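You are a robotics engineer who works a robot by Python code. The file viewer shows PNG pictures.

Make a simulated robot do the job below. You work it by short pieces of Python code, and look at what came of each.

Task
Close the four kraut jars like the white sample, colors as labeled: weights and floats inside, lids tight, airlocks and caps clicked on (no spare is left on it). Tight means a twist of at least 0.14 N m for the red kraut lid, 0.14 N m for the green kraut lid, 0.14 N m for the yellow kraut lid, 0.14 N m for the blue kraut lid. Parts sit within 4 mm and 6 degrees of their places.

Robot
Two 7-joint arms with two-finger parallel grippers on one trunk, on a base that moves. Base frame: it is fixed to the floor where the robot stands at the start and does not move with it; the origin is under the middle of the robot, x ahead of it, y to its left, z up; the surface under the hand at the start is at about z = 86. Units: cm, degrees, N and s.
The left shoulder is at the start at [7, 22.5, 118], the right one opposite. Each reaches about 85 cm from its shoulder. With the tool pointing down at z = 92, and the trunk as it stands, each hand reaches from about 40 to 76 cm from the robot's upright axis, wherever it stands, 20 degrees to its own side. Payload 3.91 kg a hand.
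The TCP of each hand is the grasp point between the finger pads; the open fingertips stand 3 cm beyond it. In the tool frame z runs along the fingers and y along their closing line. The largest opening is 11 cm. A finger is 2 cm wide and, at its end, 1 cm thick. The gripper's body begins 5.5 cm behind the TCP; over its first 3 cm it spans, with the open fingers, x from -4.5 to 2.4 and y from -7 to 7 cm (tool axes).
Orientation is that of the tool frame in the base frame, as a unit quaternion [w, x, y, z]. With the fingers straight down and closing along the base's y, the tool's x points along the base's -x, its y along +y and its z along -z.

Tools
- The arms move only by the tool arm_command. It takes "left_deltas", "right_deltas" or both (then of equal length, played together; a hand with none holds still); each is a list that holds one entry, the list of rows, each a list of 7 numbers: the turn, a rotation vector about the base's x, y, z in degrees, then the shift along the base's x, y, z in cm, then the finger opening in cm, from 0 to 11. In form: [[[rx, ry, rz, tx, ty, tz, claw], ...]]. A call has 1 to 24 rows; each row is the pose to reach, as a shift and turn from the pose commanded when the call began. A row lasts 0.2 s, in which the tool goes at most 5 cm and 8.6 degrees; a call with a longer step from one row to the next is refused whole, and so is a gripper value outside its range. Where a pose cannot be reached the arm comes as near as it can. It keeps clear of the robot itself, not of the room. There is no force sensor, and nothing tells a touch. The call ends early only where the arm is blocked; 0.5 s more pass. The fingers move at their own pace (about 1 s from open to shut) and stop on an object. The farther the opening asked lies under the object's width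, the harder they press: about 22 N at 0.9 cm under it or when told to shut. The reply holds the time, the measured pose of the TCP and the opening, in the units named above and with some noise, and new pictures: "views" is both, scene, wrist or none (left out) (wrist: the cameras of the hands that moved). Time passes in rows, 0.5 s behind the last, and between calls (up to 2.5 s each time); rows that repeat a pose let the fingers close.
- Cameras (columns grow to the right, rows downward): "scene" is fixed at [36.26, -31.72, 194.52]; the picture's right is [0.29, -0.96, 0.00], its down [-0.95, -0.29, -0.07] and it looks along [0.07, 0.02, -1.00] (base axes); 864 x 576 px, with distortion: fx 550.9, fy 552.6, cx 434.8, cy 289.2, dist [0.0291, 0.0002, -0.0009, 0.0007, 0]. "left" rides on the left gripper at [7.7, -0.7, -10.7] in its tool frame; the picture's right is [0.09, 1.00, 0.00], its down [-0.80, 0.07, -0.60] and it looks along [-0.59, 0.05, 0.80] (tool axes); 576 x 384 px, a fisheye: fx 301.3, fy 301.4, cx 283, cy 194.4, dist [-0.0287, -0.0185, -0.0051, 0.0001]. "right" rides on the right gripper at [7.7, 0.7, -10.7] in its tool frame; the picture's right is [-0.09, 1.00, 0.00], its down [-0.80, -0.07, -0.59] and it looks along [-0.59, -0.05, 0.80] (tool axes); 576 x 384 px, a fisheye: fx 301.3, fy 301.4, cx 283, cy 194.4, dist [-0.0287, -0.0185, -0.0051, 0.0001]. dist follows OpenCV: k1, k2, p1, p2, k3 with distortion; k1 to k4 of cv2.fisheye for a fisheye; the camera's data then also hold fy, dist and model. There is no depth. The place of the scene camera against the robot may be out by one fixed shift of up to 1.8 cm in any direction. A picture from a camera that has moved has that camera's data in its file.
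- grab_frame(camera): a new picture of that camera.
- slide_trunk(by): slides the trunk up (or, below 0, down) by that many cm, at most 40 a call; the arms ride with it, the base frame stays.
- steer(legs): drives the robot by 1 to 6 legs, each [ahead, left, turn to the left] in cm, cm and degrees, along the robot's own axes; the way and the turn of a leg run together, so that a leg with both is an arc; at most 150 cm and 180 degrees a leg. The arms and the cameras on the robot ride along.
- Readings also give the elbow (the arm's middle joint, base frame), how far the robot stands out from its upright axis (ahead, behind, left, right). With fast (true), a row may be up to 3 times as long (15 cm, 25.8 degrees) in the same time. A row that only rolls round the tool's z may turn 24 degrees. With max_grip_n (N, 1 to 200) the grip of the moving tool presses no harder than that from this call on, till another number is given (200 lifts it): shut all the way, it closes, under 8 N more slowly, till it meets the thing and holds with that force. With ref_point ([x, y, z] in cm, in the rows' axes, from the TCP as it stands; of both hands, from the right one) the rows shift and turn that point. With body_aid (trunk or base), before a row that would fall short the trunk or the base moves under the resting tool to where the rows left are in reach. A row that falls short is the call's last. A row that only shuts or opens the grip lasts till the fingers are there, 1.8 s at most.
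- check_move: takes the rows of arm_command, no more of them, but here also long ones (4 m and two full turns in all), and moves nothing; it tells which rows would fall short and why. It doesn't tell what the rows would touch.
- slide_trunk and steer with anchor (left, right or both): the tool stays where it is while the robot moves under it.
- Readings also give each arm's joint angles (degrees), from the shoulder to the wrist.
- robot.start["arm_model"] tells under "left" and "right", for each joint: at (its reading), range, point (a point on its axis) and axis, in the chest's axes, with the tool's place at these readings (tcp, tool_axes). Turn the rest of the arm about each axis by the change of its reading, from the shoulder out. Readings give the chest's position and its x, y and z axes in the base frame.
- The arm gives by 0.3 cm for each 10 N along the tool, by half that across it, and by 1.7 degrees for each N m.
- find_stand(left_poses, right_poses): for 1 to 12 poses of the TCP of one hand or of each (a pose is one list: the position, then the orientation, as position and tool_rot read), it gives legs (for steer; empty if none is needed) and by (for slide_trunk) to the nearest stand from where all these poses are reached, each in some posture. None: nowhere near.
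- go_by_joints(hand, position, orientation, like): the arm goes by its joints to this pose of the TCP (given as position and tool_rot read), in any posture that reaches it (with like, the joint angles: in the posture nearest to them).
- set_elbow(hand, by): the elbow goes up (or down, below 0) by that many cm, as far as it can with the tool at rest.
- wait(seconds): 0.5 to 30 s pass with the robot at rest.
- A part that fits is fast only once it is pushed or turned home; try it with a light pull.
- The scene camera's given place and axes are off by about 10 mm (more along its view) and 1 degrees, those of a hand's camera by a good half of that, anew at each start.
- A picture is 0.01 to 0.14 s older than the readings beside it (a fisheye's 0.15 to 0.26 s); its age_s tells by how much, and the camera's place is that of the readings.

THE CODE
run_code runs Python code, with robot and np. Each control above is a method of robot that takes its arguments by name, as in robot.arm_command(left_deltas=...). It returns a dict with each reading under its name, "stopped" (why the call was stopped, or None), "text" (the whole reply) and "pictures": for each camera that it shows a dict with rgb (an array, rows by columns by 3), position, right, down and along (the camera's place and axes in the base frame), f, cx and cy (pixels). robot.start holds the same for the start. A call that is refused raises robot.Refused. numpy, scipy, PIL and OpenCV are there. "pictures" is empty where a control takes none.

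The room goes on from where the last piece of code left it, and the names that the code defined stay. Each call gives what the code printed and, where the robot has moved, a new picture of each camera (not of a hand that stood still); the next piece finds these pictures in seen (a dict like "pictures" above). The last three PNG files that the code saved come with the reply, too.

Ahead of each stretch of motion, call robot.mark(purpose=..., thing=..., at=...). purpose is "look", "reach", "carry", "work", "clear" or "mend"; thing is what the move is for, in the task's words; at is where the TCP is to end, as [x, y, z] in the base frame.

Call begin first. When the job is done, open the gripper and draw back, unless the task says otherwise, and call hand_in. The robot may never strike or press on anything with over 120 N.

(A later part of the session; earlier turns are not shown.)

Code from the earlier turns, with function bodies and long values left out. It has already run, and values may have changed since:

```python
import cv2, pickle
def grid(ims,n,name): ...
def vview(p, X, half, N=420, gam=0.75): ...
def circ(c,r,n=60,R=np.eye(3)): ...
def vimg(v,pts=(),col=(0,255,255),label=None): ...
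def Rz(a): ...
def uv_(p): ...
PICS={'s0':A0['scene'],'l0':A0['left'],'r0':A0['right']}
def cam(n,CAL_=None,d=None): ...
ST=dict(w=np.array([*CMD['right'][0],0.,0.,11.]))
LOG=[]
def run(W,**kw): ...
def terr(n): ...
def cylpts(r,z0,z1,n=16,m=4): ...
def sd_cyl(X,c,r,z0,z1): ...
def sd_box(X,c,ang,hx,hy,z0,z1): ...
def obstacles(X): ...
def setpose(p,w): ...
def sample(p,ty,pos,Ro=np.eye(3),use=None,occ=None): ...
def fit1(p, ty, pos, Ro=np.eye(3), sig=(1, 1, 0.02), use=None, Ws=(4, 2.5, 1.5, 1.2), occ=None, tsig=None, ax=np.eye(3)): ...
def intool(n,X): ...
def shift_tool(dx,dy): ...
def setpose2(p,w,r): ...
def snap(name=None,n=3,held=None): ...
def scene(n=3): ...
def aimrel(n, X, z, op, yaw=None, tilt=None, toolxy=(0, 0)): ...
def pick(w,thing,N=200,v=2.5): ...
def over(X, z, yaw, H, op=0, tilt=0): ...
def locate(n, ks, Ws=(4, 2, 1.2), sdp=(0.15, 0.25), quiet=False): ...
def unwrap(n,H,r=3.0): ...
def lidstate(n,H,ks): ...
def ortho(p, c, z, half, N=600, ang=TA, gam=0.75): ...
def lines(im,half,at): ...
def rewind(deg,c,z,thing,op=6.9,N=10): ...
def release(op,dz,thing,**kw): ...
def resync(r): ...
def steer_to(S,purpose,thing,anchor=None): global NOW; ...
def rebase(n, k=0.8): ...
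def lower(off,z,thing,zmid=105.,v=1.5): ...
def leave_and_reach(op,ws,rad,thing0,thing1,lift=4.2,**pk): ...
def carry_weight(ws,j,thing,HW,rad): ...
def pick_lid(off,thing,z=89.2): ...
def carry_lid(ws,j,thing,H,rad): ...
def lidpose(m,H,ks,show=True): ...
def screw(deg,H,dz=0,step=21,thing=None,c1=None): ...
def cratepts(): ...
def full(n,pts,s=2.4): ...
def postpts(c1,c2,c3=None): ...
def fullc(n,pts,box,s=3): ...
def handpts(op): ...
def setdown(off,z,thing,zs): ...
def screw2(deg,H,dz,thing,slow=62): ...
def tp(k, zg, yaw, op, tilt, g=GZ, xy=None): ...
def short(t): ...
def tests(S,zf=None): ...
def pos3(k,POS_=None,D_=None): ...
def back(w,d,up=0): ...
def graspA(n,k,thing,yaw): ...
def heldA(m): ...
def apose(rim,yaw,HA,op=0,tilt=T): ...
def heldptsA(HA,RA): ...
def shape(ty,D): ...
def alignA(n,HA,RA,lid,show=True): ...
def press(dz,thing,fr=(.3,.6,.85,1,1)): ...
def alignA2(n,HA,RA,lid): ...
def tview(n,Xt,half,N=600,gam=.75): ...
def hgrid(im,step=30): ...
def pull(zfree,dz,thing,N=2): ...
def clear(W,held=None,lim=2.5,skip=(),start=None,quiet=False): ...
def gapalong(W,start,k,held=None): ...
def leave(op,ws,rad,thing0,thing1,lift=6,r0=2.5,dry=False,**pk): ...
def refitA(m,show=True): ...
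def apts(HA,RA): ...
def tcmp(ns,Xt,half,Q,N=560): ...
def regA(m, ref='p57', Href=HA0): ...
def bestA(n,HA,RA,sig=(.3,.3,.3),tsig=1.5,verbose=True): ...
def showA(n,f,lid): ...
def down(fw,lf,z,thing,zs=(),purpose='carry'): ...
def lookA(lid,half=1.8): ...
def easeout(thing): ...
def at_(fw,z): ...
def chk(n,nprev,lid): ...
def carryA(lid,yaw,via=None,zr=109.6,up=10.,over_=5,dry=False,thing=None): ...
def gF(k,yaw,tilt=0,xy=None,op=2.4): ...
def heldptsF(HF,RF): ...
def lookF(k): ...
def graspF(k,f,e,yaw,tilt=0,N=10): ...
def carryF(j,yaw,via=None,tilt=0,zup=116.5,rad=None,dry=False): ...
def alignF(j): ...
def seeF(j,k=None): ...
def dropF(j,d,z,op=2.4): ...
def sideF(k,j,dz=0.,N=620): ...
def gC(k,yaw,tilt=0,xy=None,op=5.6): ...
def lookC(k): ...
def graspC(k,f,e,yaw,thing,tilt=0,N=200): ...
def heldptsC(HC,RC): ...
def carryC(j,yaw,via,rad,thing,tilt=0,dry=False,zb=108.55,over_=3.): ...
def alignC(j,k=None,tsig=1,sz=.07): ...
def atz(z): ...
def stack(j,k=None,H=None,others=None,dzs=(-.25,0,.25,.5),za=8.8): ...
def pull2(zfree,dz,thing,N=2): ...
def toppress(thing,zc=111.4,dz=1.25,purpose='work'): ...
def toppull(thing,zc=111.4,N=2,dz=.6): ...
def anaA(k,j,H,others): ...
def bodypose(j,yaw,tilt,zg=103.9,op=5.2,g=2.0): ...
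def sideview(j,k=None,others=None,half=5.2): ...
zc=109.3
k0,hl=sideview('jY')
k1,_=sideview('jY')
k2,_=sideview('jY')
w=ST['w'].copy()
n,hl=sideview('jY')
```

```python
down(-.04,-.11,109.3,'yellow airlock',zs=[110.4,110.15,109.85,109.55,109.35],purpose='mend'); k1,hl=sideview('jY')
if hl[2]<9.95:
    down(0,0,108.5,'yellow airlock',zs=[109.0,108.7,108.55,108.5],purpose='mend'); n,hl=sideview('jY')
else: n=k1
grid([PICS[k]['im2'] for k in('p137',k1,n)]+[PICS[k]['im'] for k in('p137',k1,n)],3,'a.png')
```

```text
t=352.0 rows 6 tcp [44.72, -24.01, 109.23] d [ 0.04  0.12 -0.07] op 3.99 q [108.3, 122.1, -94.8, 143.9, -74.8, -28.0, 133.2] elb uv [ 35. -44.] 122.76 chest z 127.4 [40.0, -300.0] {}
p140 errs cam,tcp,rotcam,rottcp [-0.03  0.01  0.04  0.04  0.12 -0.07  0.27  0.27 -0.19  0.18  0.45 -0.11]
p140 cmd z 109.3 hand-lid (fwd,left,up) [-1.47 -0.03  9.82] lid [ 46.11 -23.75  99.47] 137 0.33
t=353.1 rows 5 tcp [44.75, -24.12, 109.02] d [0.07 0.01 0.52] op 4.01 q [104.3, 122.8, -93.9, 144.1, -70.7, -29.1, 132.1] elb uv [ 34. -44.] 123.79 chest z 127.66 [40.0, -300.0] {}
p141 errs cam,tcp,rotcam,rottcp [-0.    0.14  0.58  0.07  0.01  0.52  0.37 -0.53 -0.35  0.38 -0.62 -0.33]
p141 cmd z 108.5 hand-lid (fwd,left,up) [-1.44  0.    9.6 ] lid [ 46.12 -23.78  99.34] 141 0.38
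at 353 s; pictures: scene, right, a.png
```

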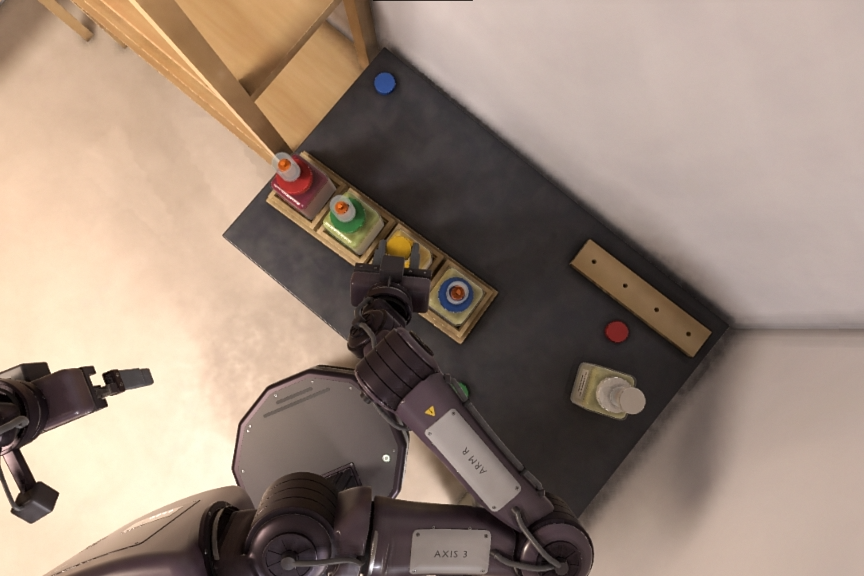

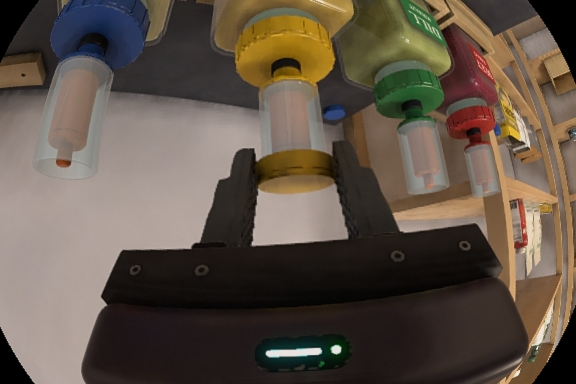

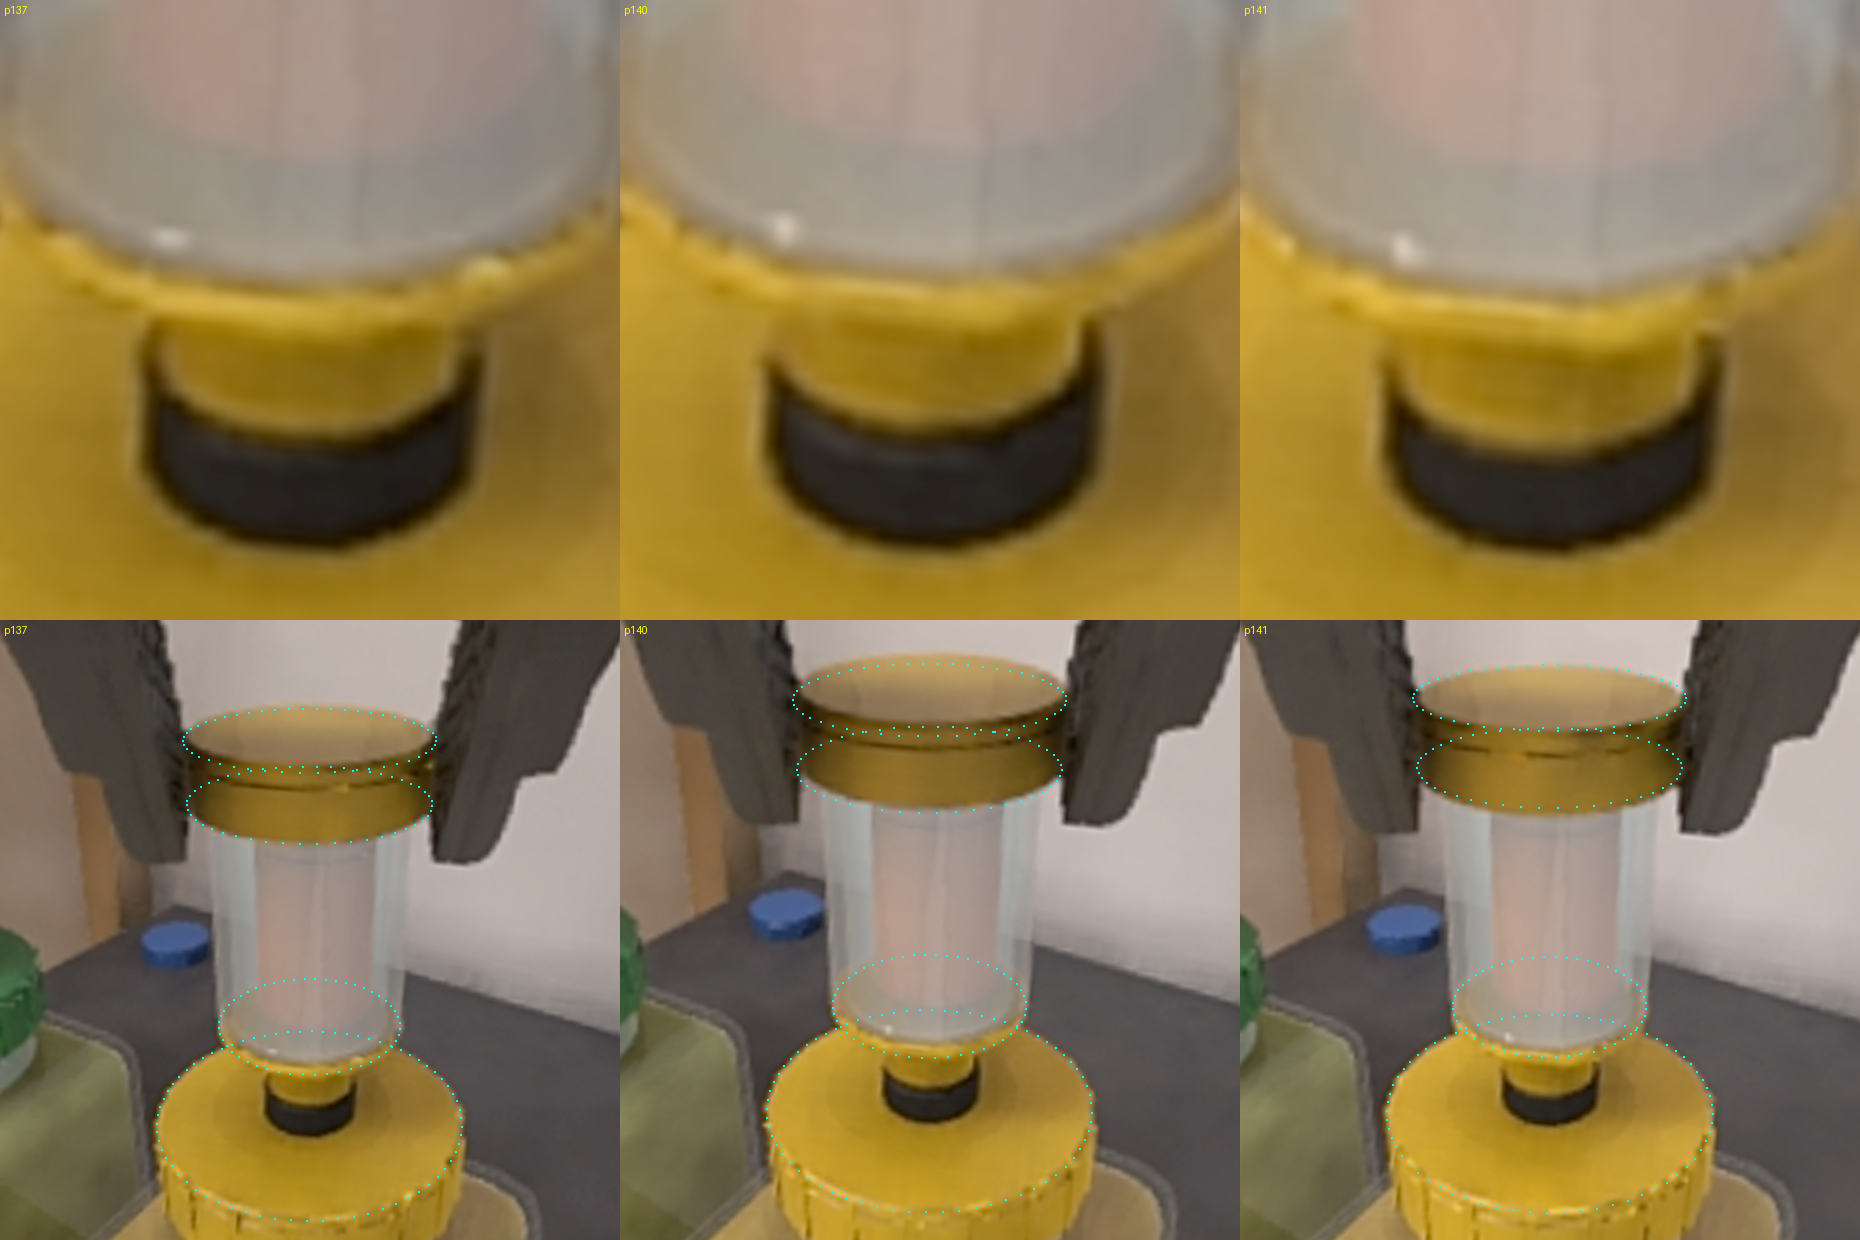

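```python
def seat(k,j,verbose=True):
    p=cam(k); c=pos3('lid'+j[1]+'@'); fl=fit1(p,'lid',c,sig=(.3,.3,.1),occ=[(c+[0,0,8.62],np.eye(3),[(1.8,-5.5,0),(.9,-6.5,-5.4)])],Ws=(4,2,1.2)); c=fl['pos']
    X=c+[0,0,1.9]; a=X-p['position']; dist=np.linalg.norm(a); el=np.arcsin(-a[2]/dist); N=300; half=1.5
    im=vview(p,X,half,N,1.)['rgb'].astype(float); ch={'B':2,'G':1,'R':0,'Y':0}[j[1]]
    g=im[:,:,ch]-im.min(2)*.6; cols=g[:,125:175]; pr=cols.mean(1); i0=150+int(.87*np.sin(el)*100)-5; i0=i0-25+int(np.argmin(cv2.GaussianBlur(pr[:,None],(0,0),8)[i0-25:i0+25,0]))
    lo=np.percentile(pr[i0-15:i0+15],50); up=np.median(pr[i0-62:i0-42]); dn=np.median(pr[min(i0+48,285):min(i0+66,300)])
    def cross(step,hi):
        th=(lo+hi)/2; i=i0
        while pr[i]<th: i+=step
        return i-step*(pr[i]-th)/(pr[i]-pr[i-step])
    y0,y1=cross(-1,up),cross(1,dn); dark=(y1-y0)/100*(dist-.85*np.cos(el))/dist
    h=(dark-.10*np.sin(el))/np.cos(el)
    if verbose: print(k,j,'el',round(np.degrees(el)),'dist',round(dist,1),'dark',round(dark,3),'h',round(h,3))
    return h
for k in('p82','p83','p128','p129','p132','p133','p134','p135','p136','p137','p140','p141'): seat(k,'jY')
for j in('jB','jG','jR'):
    for k in('p128','p133','p135','p136','p137','p141'):
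        try: seat(k,j)
        except Exception as e: print(k,j,'x')
```

```text
p82 jY el 44 dist 17.9 dark 0.542 h 0.654
p83 jY el 45 dist 18.4 dark 0.54 h 0.665
p128 jY el 26 dist 16.4 dark 0.735 h 0.767
p129 jY el 26 dist 16.4 dark 0.737 h 0.769
p132 jY el 25 dist 16.3 dark 0.726 h 0.756
p133 jY el 24 dist 16.3 dark 0.672 h 0.693
p134 jY el 25 dist 16.4 dark 0.676 h 0.699
p135 jY el 27 dist 16.5 dark 0.655 h 0.683
p136 jY el 36 dist 18.4 dark 0.595 h 0.662
p137 jY el 36 dist 18.3 dark 0.595 h 0.664
p140 jY el 36 dist 18.5 dark 0.642 h 0.724
p141 jY el 35 dist 18.3 dark 0.532 h 0.582
p128 jB el 28 dist 15.3 dark 0.684 h 0.722
p133 jB el 27 dist 15.1 dark 0.69 h 0.721
p135 jB el 29 dist 15.4 dark 0.679 h 0.721
p136 jB el 39 dist 17.3 dark 0.603 h 0.693
p137 jB el 39 dist 17.2 dark 0.595 h 0.683
p141 jB el 38 dist 17.2 dark 0.604 h 0.689
p128 jG el 17 dist 23.8 dark 0.697 h 0.698
p133 jG el 16 dist 23.8 dark 0.7 h 0.7
p135 jG el 18 dist 24.0 dark 0.681 h 0.684
p136 jG el 25 dist 25.4 dark 0.669 h 0.692
p137 jG el 25 dist 25.4 dark 0.661 h 0.684
p141 jG el 25 dist 25.3 dark 0.67 h 0.692
p128 jR el 12 dist 33.8 dark 0.672 h 0.666
p133 jR el 12 dist 33.7 dark 0.677 h 0.671
p135 jR el 13 dist 33.9 dark 0.684 h 0.679
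p136 jR el 18 dist 34.9 dark 0.657 h 0.659
p137 jR el 18 dist 34.8 dark 0.661 h 0.662
p141 jR el 18 dist 34.7 dark 0.671 h 0.673
at 353 s; pictures: none, as the robot has not moved
```

```python
import inspect
k,d=sideview('jY'); seat(k,'jY')
from PIL import Image
Image.fromarray(PICS[k]['rgb'] if 'rgb' in PICS[k] else cam(k)['rgb']).save('a.png')
grid([PICS[k]['im'],PICS[k]['im2']],2,'b.png')
s=robot.grab_frame(camera='scene'); Image.fromarray(s['pictures']['scene']['rgb']).resize((1728,1152),Image.LANCZOS).save('c.png')
print(ST['r']['text'])
```

```text
p142 errs cam,tcp,rotcam,rottcp [-0.    0.14  0.58  0.07  0.01  0.52  0.37 -0.53 -0.35  0.38 -0.62 -0.33]
p142 cmd z 108.5 hand-lid (fwd,left,up) [-1.44  0.    9.6 ] lid [ 46.12 -23.78  99.34] 141 0.38
p142 jY el 35 dist 18.3 dark 0.533 h 0.583
clock: 353.1
left_position: [16.19, 3.24, 129.19]
left_tool_rot: [-0.002, -0.342, 0.94, 0.0]
left_opening: 11.02
left_joint angles: [167.5, 5.6, -112.6, 106.5, -41.2, 69.0, -152.3]
left_elbow: [-15.19, 15.36, 156.63]
right_position: [44.75, -24.12, 109.02]
right_tool_rot: [0.362, -0.094, 0.927, 0.039]
right_opening: 4.01
right_joint angles: [104.3, 122.8, -93.9, 144.1, -70.7, -29.1, 132.1]
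right_elbow: [15.03, -53.56, 123.79]
right joints allow a turn about the tool's z of: [40.0, -300.0]
trunk travel left (down, up): [-77.0, 17.0]
robot x, y, heading: [-10.52, -11.38, 39.9]
stands out: [38.4, 26.5, 30.4, 55.2]
chest position: [-10.77, -11.51, 127.66]
chest axes: [[0.7675, 0.641, 0.0], [-0.641, 0.7675, 0.0001], [0.0001, 0.0, 1.0]]
at 353 s; pictures: a.png, b.png, c.png
```

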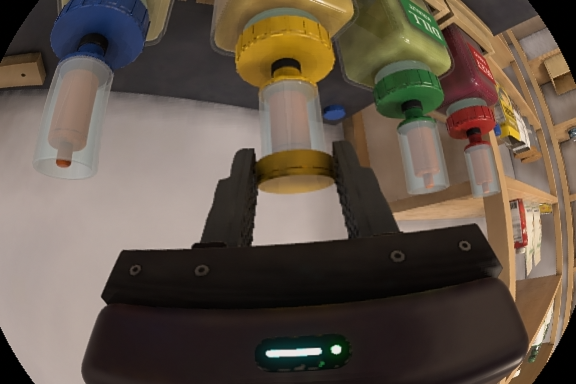

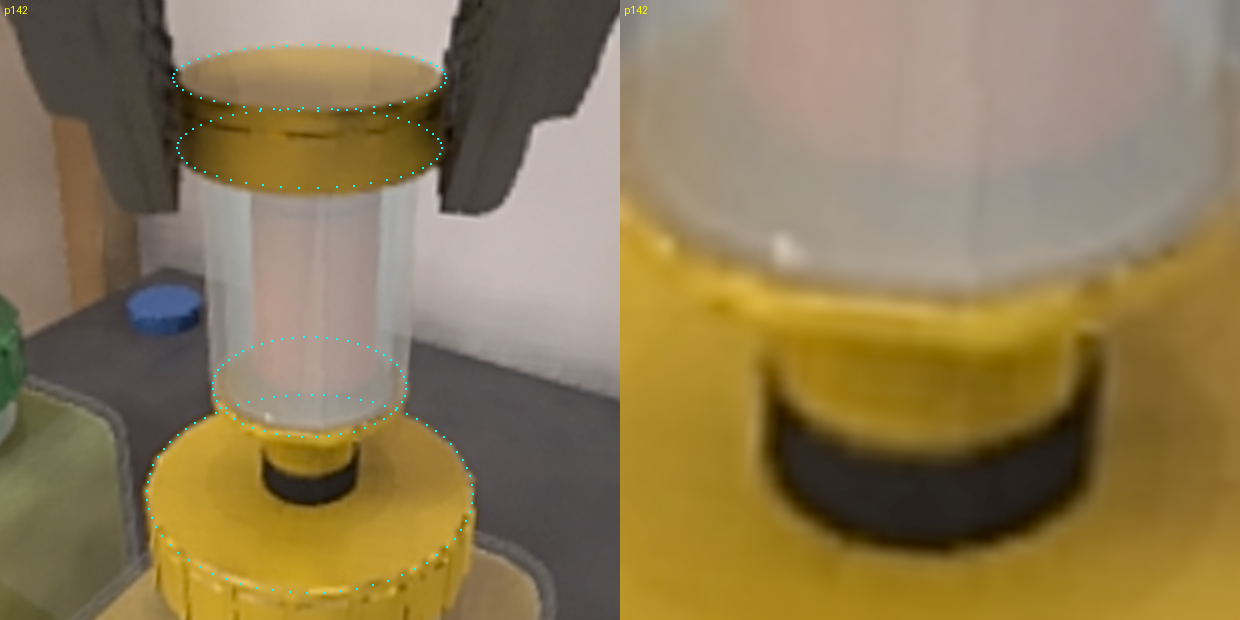

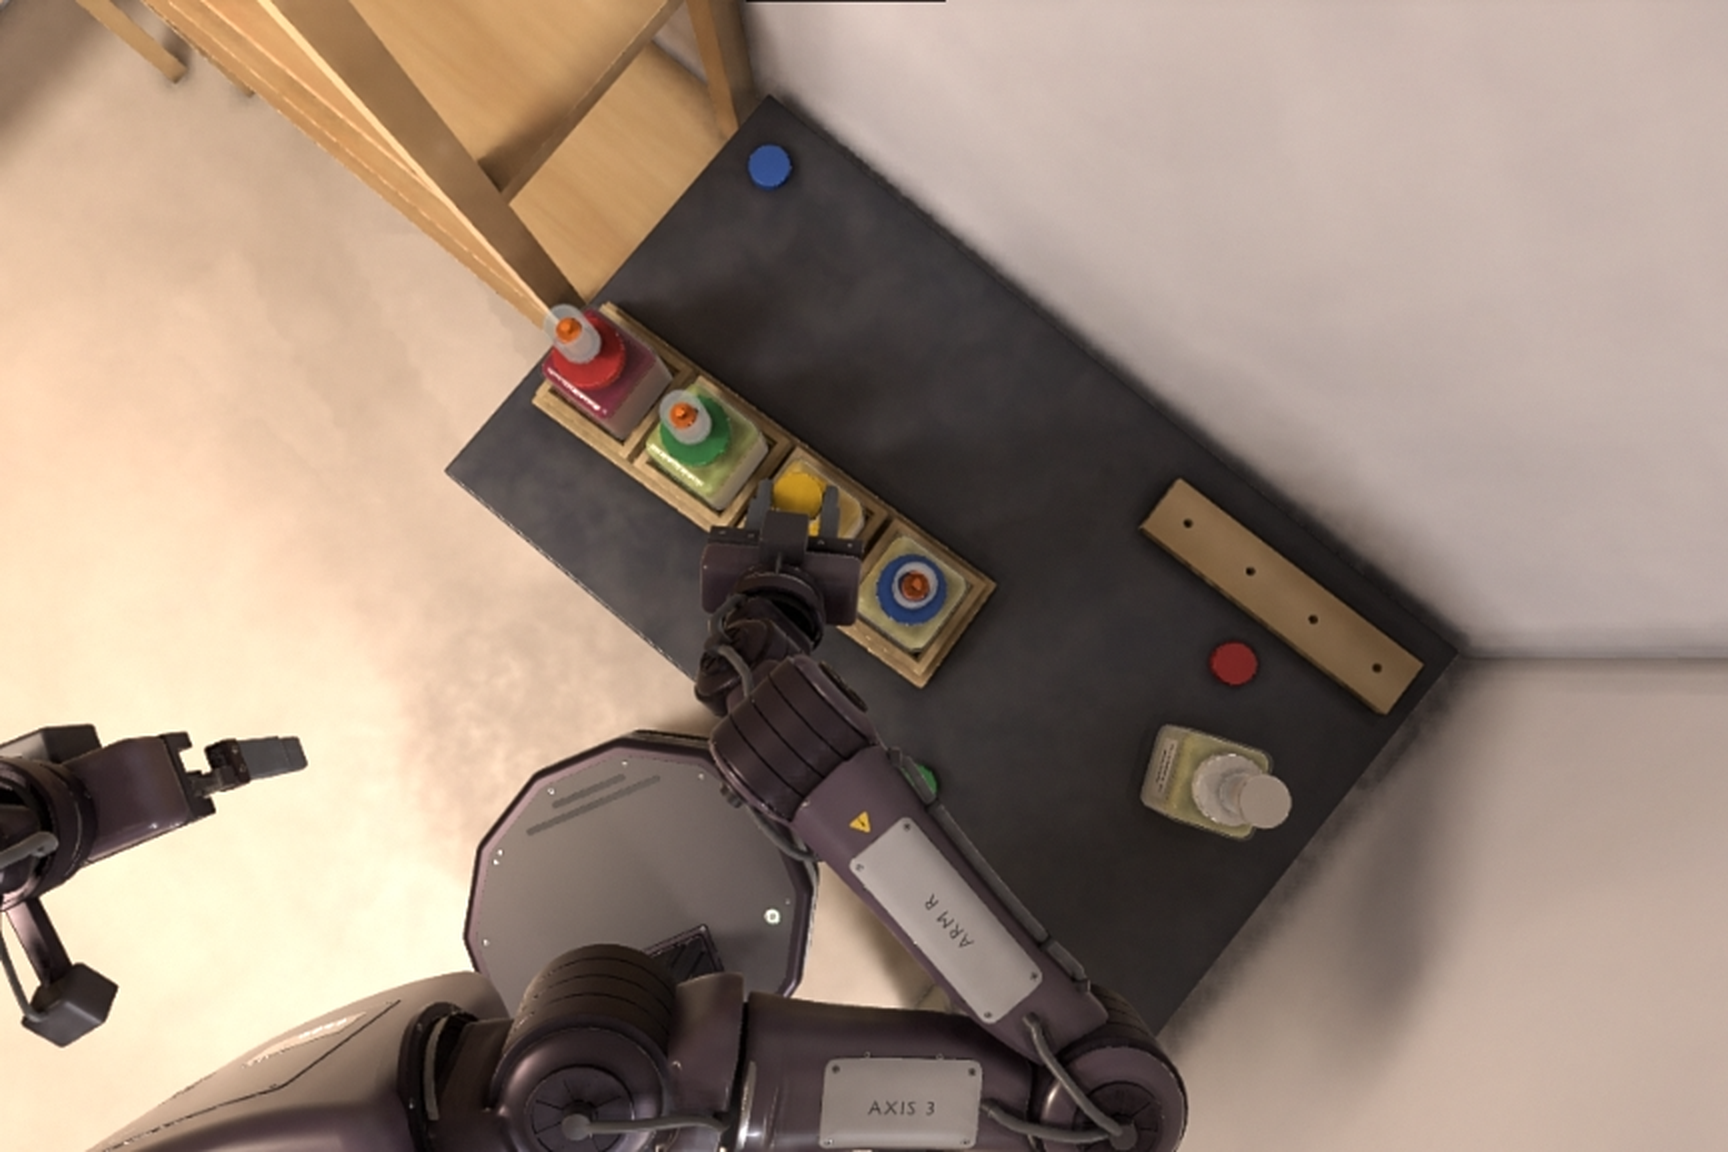

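```python
w=ST['w'].copy()
robot.mark(purpose='work',thing='yellow airlock and cap',at=[round(float(x),1) for x in atz(108.15)[:3]])
run([atz(108.3),atz(108.15)])
k=snap(); seat(k,'jY')
robot.mark(purpose='clear',thing='yellow cap',at=[round(float(x),1) for x in atz(109.1)[:3]])
o=atz(109.1); o[5]=5.8
run([atz(108.6),atz(109.0),atz(109.1),o])
k,d=sideview('jY'); seat(k,'jY'); grid([PICS[k]['im'],PICS[k]['im2']],2,'b.png')
```

```text
t=353.6 rows 2 tcp [44.82, -24.03, 108.89] d [0.14 0.1  0.74] op 4.04 q [104.2, 123.0, -94.3, 144.1, -70.0, -29.5, 131.7] elb uv [ 35. -44.] 123.88 chest z 127.66 [40.0, -300.0] {}
p143 errs cam,tcp,rotcam,rottcp [-0.09  0.03  0.82  0.14  0.1   0.74  0.37 -0.66 -0.32  0.38 -0.62 -0.33]
p143 jY el 35 dist 18.2 dark 0.547 h 0.599
t=355.0 rows 4 tcp [44.7, -24.04, 108.93] d [ 0.02  0.09 -0.17] op 5.8 q [109.4, 122.7, -96.4, 143.8, -74.4, -28.7, 132.2] elb uv [ 34. -43.] 122.42 chest z 127.67 [40.0, -300.0] {}
p144 errs cam,tcp,rotcam,rottcp [ 0.01  0.04  0.06  0.02  0.09 -0.17  0.28  0.24 -0.13  0.2   0.3  -0.1 ]
p144 cmd z 109.1 hand-lid (fwd,left,up) [-1.49 -0.1   9.6 ] lid [ 46.12 -23.68  99.46] 141 0.36
p144 jY el 36 dist 18.4 dark 0.683 h 0.77
at 355 s; pictures: scene, right, b.png
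```

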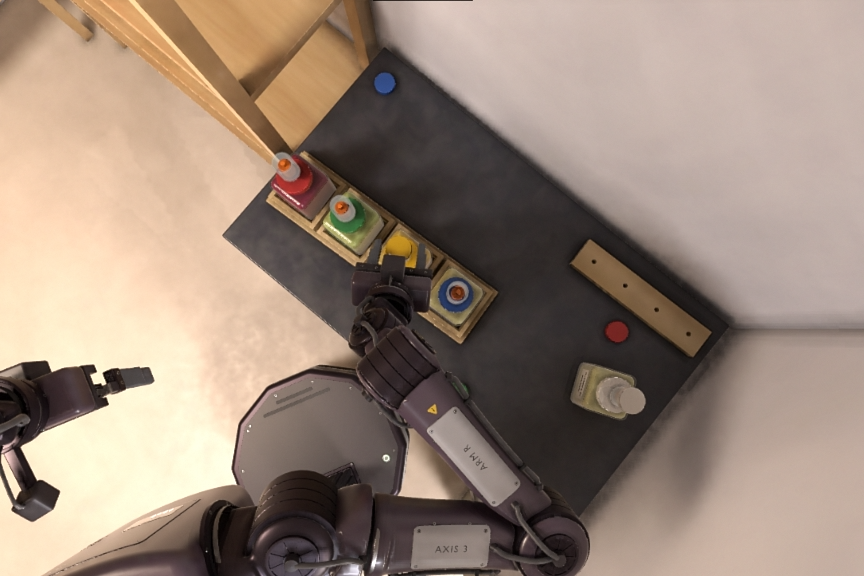

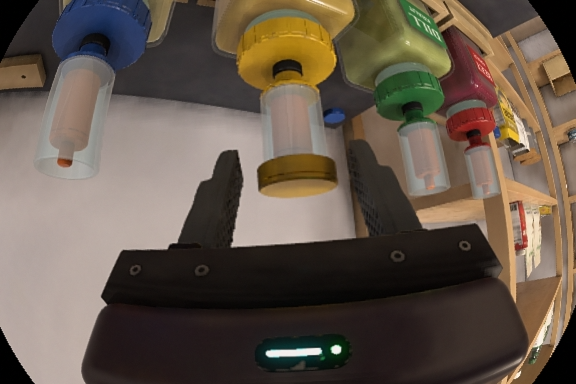

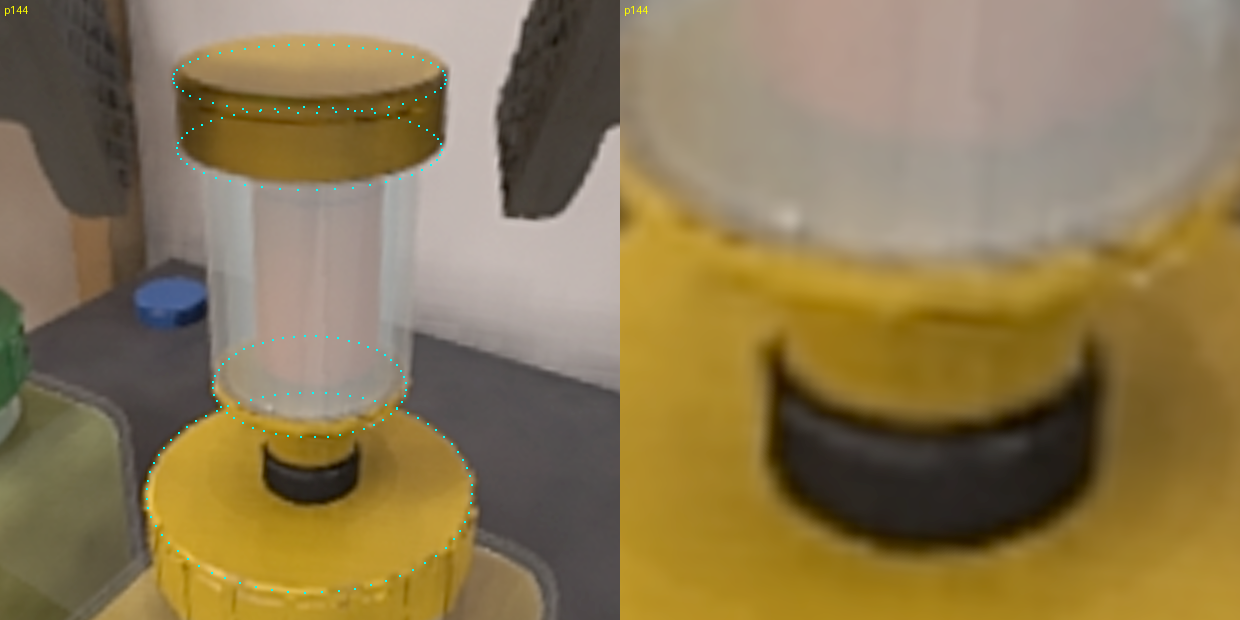

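```python
for part,r in LOG[-75:]:
    print(r['clock'],'z',np.round(part[:,2],2).tolist() if len(part)<9 else [round(part[0,2],2),'..',round(part[:,2].max(),2),'..',round(part[-1,2],2)],'xy',np.round(part[-1,:2],2),'yt',part[-1,3:5].round(0),'op',part[-1,5],'->',r['right_position'][2],'d',np.round(np.array(r['right_position'])-part[-1,:3],2),r['right_opening'])
```

```text
p.float64(95.4)] xy [ 42.88 -47.47] yt [20.  0.] op 2.4 -> 95.34 d [ 0.11  0.13 -0.06] 2.45
240.2 z [95.07, 94.12, 93.17, 92.84, 92.84] xy [ 42.9  -47.52] yt [20.  0.] op 0.0 -> 92.63 d [ 0.04  0.04 -0.21] 0.69
243.5 z [np.float64(93.7), '..', np.float64(117.74), '..', np.float64(115.37)] xy [ 42.44 -34.6 ] yt [20.  0.] op 0.0 -> 115.29 d [ 0.24  0.   -0.08] 0.69
244.9 z [115.01, 114.0, 112.57, 111.56, 111.2] xy [ 42.37 -34.61] yt [20.  0.] op 0.0 -> 111.19 d [ 0.1  -0.05 -0.01] 0.69
245.7 z [111.2] xy [ 42.37 -34.61] yt [20.  0.] op 2.4 -> 111.19 d [ 0.1  -0.02 -0.01] 2.4
250.6 z [np.float64(112.15), '..', np.float64(113.62), '..', np.float64(95.37)] xy [ 41.9  -75.77] yt [-80.   8.] op 2.4 -> 95.27 d [ 0.19 -0.11 -0.1 ] 2.4
253.0 z [95.04, 94.09, 93.15, 92.81, 92.81] xy [ 41.77 -75.83] yt [-80.   8.] op 0.0 -> 92.66 d [ 0.23  0.03 -0.15] 0.71
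258.0 z [np.float64(93.75), '..', np.float64(117.73), '..', np.float64(115.37)] xy [ 45.7  -23.89] yt [20.  8.] op 0.0 -> 115.29 d [ 0.19  0.14 -0.08] 0.7
259.2 z [115.02, 114.03, 112.63, 111.65, 111.3] xy [ 45.58 -23.92] yt [20.  8.] op 0.0 -> 111.23 d [ 0.1  -0.   -0.07] 0.7
260.0 z [111.3] xy [ 45.58 -23.92] yt [20.  8.] op 2.4 -> 111.25 d [ 0.1   0.05 -0.05] 2.34
262.9 z [np.float64(112.1), '..', np.float64(113.23), '..', np.float64(95.4)] xy [ 30.68 -23.19] yt [45.  0.] op 2.4 -> 95.31 d [ 0.17  0.06 -0.09] 2.39
265.5 z [95.07, 94.11, 93.15, 92.82, 92.82] xy [ 30.65 -23.22] yt [45.  0.] op 0.0 -> 92.74 d [ 0.15  0.04 -0.08] 0.69
268.8 z [np.float64(93.73), '..', np.float64(117.59), '..', np.float64(115.4)] xy [ 49.82 -12.83] yt [45.  0.] op 0.0 -> 115.28 d [ 0.16 -0.04 -0.12] 0.69
270.1 z [115.04, 114.02, 112.58, 111.56, 111.2] xy [ 49.71 -12.82] yt [45.  0.] op 0.0 -> 111.19 d [-0.01  0.16 -0.01] 0.69
271.1 z [111.2] xy [ 49.71 -12.82] yt [45.  0.] op 2.4 -> 111.14 d [ 0.23  0.15 -0.06] 2.37
274.1 z [np.float64(112.08), '..', np.float64(113.2), '..', np.float64(95.4)] xy [39.76 -0.73] yt [70.  0.] op 2.4 -> 95.27 d [ 0.15  0.12 -0.13] 2.37
276.7 z [95.07, 94.14, 93.21, 92.88, 92.88] xy [39.72 -0.84] yt [70.  0.] op 0.0 -> 92.74 d [ 0.16  0.18 -0.14] 0.67
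279.8 z [np.float64(93.8), '..', np.float64(117.67), '..', np.float64(115.42)] xy [53.54 -2.03] yt [70.  0.] op 0.0 -> 115.2 d [ 0.07 -0.02 -0.22] 0.67
281.1 z [115.06, 114.05, 112.62, 111.61, 111.25] xy [53.48 -2.12] yt [70.  0.] op 0.0 -> 110.99 d [ 0.17  0.11 -0.26] 0.67
281.8 z [111.25] xy [53.48 -2.12] yt [70.  0.] op 2.4 -> 111.0 d [ 0.2   0.12 -0.25] 2.33
286.2 z [np.float64(112.2), '..', np.float64(113.93), '..', np.float64(92.02)] xy [ 50.04 -45.69] yt [-8.  0.] op 5.6 -> 92.0 d [-0.12  0.03 -0.02] 5.57
288.2 z [91.66, 90.62, 89.58, 89.22, 89.22] xy [ 50.08 -45.7 ] yt [-8.  0.] op 0.0 -> 89.07 d [ 0.14  0.02 -0.15] 4.0
291.9 z [np.float64(90.09), '..', np.float64(114.3), '..', np.float64(111.62)] xy [ 46.02 -23.75] yt [15.  0.] op 0.0 -> 111.56 d [ 0.15 -0.03 -0.06] 4.0
292.9 z [111.37, 111.07, 110.72, 110.47] xy [ 46.05 -23.8 ] yt [15.  0.] op 0.0 -> 110.53 d [0.07 0.01 0.06] 4.0
294.0 z [110.17, 109.92, 109.69, 109.57, 109.57] xy [ 46.05 -23.8 ] yt [15.  0.] op 0.0 -> 110.15 d [0.07 0.08 0.58] 4.03
294.8 z [109.91, 110.24] xy [ 46.05 -23.8 ] yt [15.  0.] op 0.0 -> 110.13 d [ 0.06  0.04 -0.11] 4.0
295.8 z [110.35, 110.57, 110.79] xy [ 46.05 -23.8 ] yt [15.  0.] op 0.0 -> 110.72 d [ 0.12  0.16 -0.07] 4.06
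297.5 z [110.7, 110.5, 110.25, 109.95, 109.65, 109.42, 109.35, 109.35] xy [ 46.05 -23.8 ] yt [15.  0.] op 0.0 -> 109.88 d [0.11 0.21 0.53] 4.03
298.4 z [109.64, 109.93] xy [ 46.05 -23.8 ] yt [15.  0.] op 0.0 -> 109.78 d [ 0.1   0.07 -0.15] 4.09
299.6 z [110.0, 110.13, 110.29, 110.45, 110.58] xy [ 46.05 -23.8 ] yt [15.  0.] op 0.0 -> 110.37 d [ 0.11  0.05 -0.21] 4.09
300.9 z [110.78, 111.08, 111.43, 111.73, 111.93, 111.98] xy [ 46.05 -23.8 ] yt [15.  0.] op 0.0 -> 111.78 d [ 0.12  0.04 -0.2 ] 4.09
302.6 z [111.9, 111.6, 111.2, 110.85, 110.55, 110.3, 110.1] xy [ 46.05 -23.8 ] yt [15.  0.] op 0.0 -> 109.95 d [ 0.04  0.08 -0.15] 4.02
303.7 z [109.85, 109.55, 109.3, 109.15, 109.15] xy [ 46.08 -23.77] yt [15.  0.] op 0.0 -> 109.69 d [0.1  0.05 0.54] 4.02
304.4 z [109.51, 109.76] xy [ 46.08 -23.77] yt [15.  0.] op 0.0 -> 109.7 d [ 0.11  0.05 -0.06] 4.02
305.1 z [109.76] xy [ 46.08 -23.77] yt [15.  0.] op 0.0 -> 109.68 d [-0.05  0.06 -0.08] 4.05
306.3 z [109.82, 109.94, 110.09, 110.24, 110.36] xy [ 46.08 -23.77] yt [15.  0.] op 0.0 -> 110.33 d [ 0.01  0.01 -0.03] 4.06
309.5 z [np.float64(110.6), '..', np.float64(113.4), '..', np.float64(109.6)] xy [ 46.08 -23.77] yt [15.  0.] op 0.0 -> 109.7 d [-0.03  0.11  0.1 ] 4.0
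312.0 z [109.6, 110.3, 111.5, 111.95, 112.0, 112.0] xy [ 46.08 -23.77] yt [15.  0.] op 1.6 -> 111.93 d [ 0.05  0.16 -0.07] 1.61
313.5 z [111.7, 111.4, 110.96, 110.59, 110.28, 110.15, 110.15] xy [ 46.08 -23.77] yt [15.  0.] op 1.6 -> 111.36 d [0.13 0.12 1.21] 1.61
315.8 z [110.8, 111.45, 111.8, 111.8, 111.4, 110.8, 110.3, 110.2] xy [ 46.08 -23.77] yt [15.  0.] op 4.7 -> 110.06 d [ 0.13  0.09 -0.14] 4.72
318.1 z [110.2] xy [ 46.08 -23.77] yt [15.  0.] op 0.0 -> 110.07 d [ 0.13  0.05 -0.13] 4.1
319.6 z [110.26, 110.38, 110.53, 110.68, 110.8, 110.8] xy [ 46.08 -23.77] yt [15.  0.] op 0.0 -> 110.64 d [ 0.12  0.03 -0.16] 4.1
320.9 z [110.8, 110.8, 110.9, 111.02, 111.05, 111.05] xy [ 46.08 -23.77] yt [15.  0.] op 0.0 -> 110.92 d [ 0.11  0.   -0.13] 4.1
324.3 z [np.float64(111.1), '..', np.float64(113.5), '..', np.float64(109.35)] xy [ 46.05 -23.78] yt [15.  0.] op 0.0 -> 109.88 d [0.14 0.14 0.53] 4.01
325.0 z [109.73, 109.99] xy [ 46.05 -23.78] yt [15.  0.] op 0.0 -> 109.83 d [ 0.1   0.12 -0.16] 4.0
325.9 z [109.99] xy [ 46.05 -23.78] yt [15.  0.] op 0.0 -> 109.84 d [ 0.09  0.09 -0.15] 4.09
327.3 z [110.05, 110.17, 110.32, 110.47, 110.59] xy [ 46.05 -23.78] yt [15.  0.] op 0.0 -> 110.5 d [ 0.23 -0.01 -0.09] 4.09
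328.6 z [110.3, 110.0, 109.85, 109.85] xy [ 46.05 -23.78] yt [15.  0.] op 6.3 -> 109.78 d [ 0.12  0.11 -0.07] 6.36
331.4 z [np.float64(109.69), '..', np.float64(109.69), '..', np.float64(105.39)] xy [ 44.69 -24.06] yt [12. 42.] op 6.3 -> 105.24 d [ 0.15  0.12 -0.15] 6.36
332.4 z [105.39] xy [ 44.69 -24.06] yt [12. 42.] op 0.0 -> 105.23 d [ 0.16  0.11 -0.16] 3.32
335.4 z [np.float64(105.59), '..', np.float64(107.89), '..', np.float64(106.69)] xy [ 44.69 -24.06] yt [12. 42.] op 0.0 -> 106.36 d [ 0.07  0.09 -0.33] 3.32
337.3 z [106.5, 106.25, 106.0, 105.8, 105.75, 105.75] xy [ 44.74 -24.08] yt [12. 42.] op 0.0 -> 105.72 d [ 0.18  0.06 -0.03] 3.32
338.1 z [105.55, 105.38, 105.3, 105.3] xy [ 44.7  -24.07] yt [12. 42.] op 0.0 -> 105.18 d [ 0.18 -0.05 -0.12] 3.32
339.2 z [105.05, 104.8, 104.65, 104.6, 104.6] xy [ 44.7  -24.07] yt [12. 42.] op 0.0 -> 105.08 d [0.18 0.07 0.48] 3.32
339.8 z [105.0, 105.28] xy [ 44.7  -24.07] yt [12. 42.] op 0.0 -> 105.1 d [ 0.21  0.07 -0.18] 3.32
340.4 z [105.28] xy [ 44.7  -24.07] yt [12. 42.] op 0.0 -> 105.11 d [ 0.21  0.08 -0.17] 3.38
341.8 z [105.36, 105.48, 105.63, 105.78, 105.9, 105.9] xy [ 44.7  -24.07] yt [12. 42.] op 0.0 -> 105.64 d [ 0.09  0.08 -0.26] 3.38
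343.6 z [105.9, 106.4, 107.4, 108.4, 109.05, 109.3] xy [ 44.7  -24.07] yt [12. 42.] op 5.0 -> 109.11 d [ 0.14  0.1  -0.19] 4.99
345.8 z [109.3] xy [ 44.71 -24.1 ] yt [12. 42.] op 0.0 -> 109.14 d [ 0.04  0.08 -0.16] 4.06
347.6 z [109.38, 109.5, 109.65, 109.8, 109.92, 109.92] xy [ 44.71 -24.1 ] yt [12. 42.] op 0.0 -> 109.71 d [ 0.1  -0.04 -0.21] 4.06
350.3 z [np.float64(110.05), '..', np.float64(111.4), '..', np.float64(110.55)] xy [ 44.69 -24.02] yt [12. 42.] op 0.0 -> 110.36 d [ 0.15  0.13 -0.19] 3.99
352.0 z [110.4, 110.15, 109.85, 109.55, 109.35, 109.3] xy [ 44.68 -24.13] yt [12. 42.] op 0.0 -> 109.23 d [ 0.04  0.12 -0.07] 3.99
353.1 z [109.0, 108.7, 108.55, 108.5, 108.5] xy [ 44.68 -24.13] yt [12. 42.] op 0.0 -> 109.02 d [0.07 0.01 0.52] 4.01
353.6 z [108.3, 108.15] xy [ 44.68 -24.13] yt [12. 42.] op 0.0 -> 108.89 d [0.14 0.1  0.74] 4.04
355.0 z [108.6, 109.0, 109.1, 109.1] xy [ 44.68 -24.13] yt [12. 42.] op 5.8 -> 108.93 d [ 0.02  0.09 -0.17] 5.8
at 355 s; pictures: none, as the robot has not moved
```

```python
import io,contextlib
for k in list(PICS)[-34:]:
    P=PICS[k]
    try:
        with contextlib.redirect_stdout(io.StringIO()):
            h=seat(k,'jY',False)
    except Exception as ex: h=np.nan
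    print(k,np.round(P['w'],2),'h',round(h,3),[ (a,b) for a,b in P.items() if a in('clock','t')])
print(PICS[k].keys())
```

```text
p111 [ 46.02 -23.75 111.62  15.     0.     0.  ] h 1.757 []
p112 [ 46.05 -23.8  110.47  15.     0.     0.  ] h 1.747 []
p113 [ 46.05 -23.8  109.57  15.     0.     0.  ] h 1.719 []
p114 [ 46.05 -23.8  110.79  15.     0.     0.  ] h 1.973 []
p115 [ 46.05 -23.8  109.35  15.     0.     0.  ] h 1.632 []
p116 [ 46.05 -23.8  110.58  15.     0.     0.  ] h 1.736 []
p117 [ 46.05 -23.8  111.98  15.     0.     0.  ] h 0.851 []
p118 [ 46.05 -23.8  110.1   15.     0.     0.  ] h 1.833 []
p119 [ 46.08 -23.77 109.15  15.     0.     0.  ] h 1.76 []
p120 [ 46.08 -23.77 110.36  15.     0.     0.  ] h 1.821 []
p121 [ 46.08 -23.77 109.6   15.     0.     0.  ] h 1.881 []
p122 [ 46.08 -23.77 110.15  15.     0.     1.6 ] h 1.89 []
p123 [ 46.08 -23.77 110.2   15.     0.     0.  ] h 1.661 []
p124 [ 46.08 -23.77 110.8   15.     0.     0.  ] h 1.817 []
p125 [ 46.08 -23.77 111.05  15.     0.     0.  ] h 0.49 []
p126 [ 46.05 -23.78 109.35  15.     0.     0.  ] h 1.606 []
p127 [ 46.05 -23.78 110.59  15.     0.     0.  ] h 0.562 []
p128 [ 44.69 -24.06 105.39  12.    42.     6.3 ] h 0.767 []
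p129 [ 44.69 -24.06 105.39  12.    42.     0.  ] h 0.769 []
p130 [ 44.69 -24.06 106.69  12.    42.     0.  ] h 0.15 []
p131 [ 44.74 -24.08 105.75  12.    42.     0.  ] h 0.767 []
p132 [ 44.7  -24.07 105.3   12.    42.     0.  ] h 0.756 []
p133 [ 44.7  -24.07 104.6   12.    42.     0.  ] h 0.693 []
p134 [ 44.7  -24.07 105.28  12.    42.     0.  ] h 0.699 []
p135 [ 44.7  -24.07 105.9   12.    42.     0.  ] h 0.683 []
p136 [ 44.7  -24.07 109.3   12.    42.     5.  ] h 0.662 []
p137 [ 44.71 -24.1  109.3   12.    42.     0.  ] h 0.664 []
p138 [ 44.71 -24.1  109.92  12.    42.     0.  ] h 0.801 []
p139 [ 44.69 -24.02 110.55  12.    42.     0.  ] h 0.754 []
p140 [ 44.68 -24.13 109.3   12.    42.     0.  ] h 0.724 []
p141 [ 44.68 -24.13 108.5   12.    42.     0.  ] h 0.582 []
p142 [ 44.68 -24.13 108.5   12.    42.     0.  ] h 0.583 []
p143 [ 44.68 -24.13 108.15  12.    42.     0.  ] h 0.599 []
p144 [ 44.68 -24.13 109.1   12.    42.     5.8 ] h 0.77 []
dict_keys(['position', 'right', 'down', 'along', 'f', 'cx', 'cy', 'fy', 'dist', 'model', 'age_s', 'rgb', 'cam', 'op', 'd', 'w', 'r', 'rd', 'e', 'im', 'im2'])
at 355 s; pictures: none, as the robot has not moved
```

```python
ims=[]
c=pos3('lidY@')
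for k in ['p128','p130','p131','p132','p133','p135','p136','p137','p138','p139','p140','p141','p143','p144']:
    p=cam(k)
    with contextlib.redirect_stdout(io.StringIO()):
        fl=fit1(p,'lid',c,sig=(.3,.3,.1),occ=[(c+[0,0,8.62],np.eye(3),[(1.8,-5.5,0),(.9,-6.5,-5.4)])],Ws=(4,2,1.2))
    ims.append(vimg(vview(p,fl['pos']+[0,0,2.9],2.2,380),label=k+' z%.2f'%PICS[k]['w'][2]))
grid(ims,5,'a.png')
ims=[]
for k in ['p113','p114','p115','p116','p121','p122','p123','p124','p125','p126','p127']:
    p=cam(k); ims.append(vimg(vview(p,c+[0,0,5.],5.2,450),label=k+' z%.2f'%PICS[k]['w'][2]))
grid(ims,4,'b.png')
```

```text
at 355 s; pictures: a.png, b.png
```

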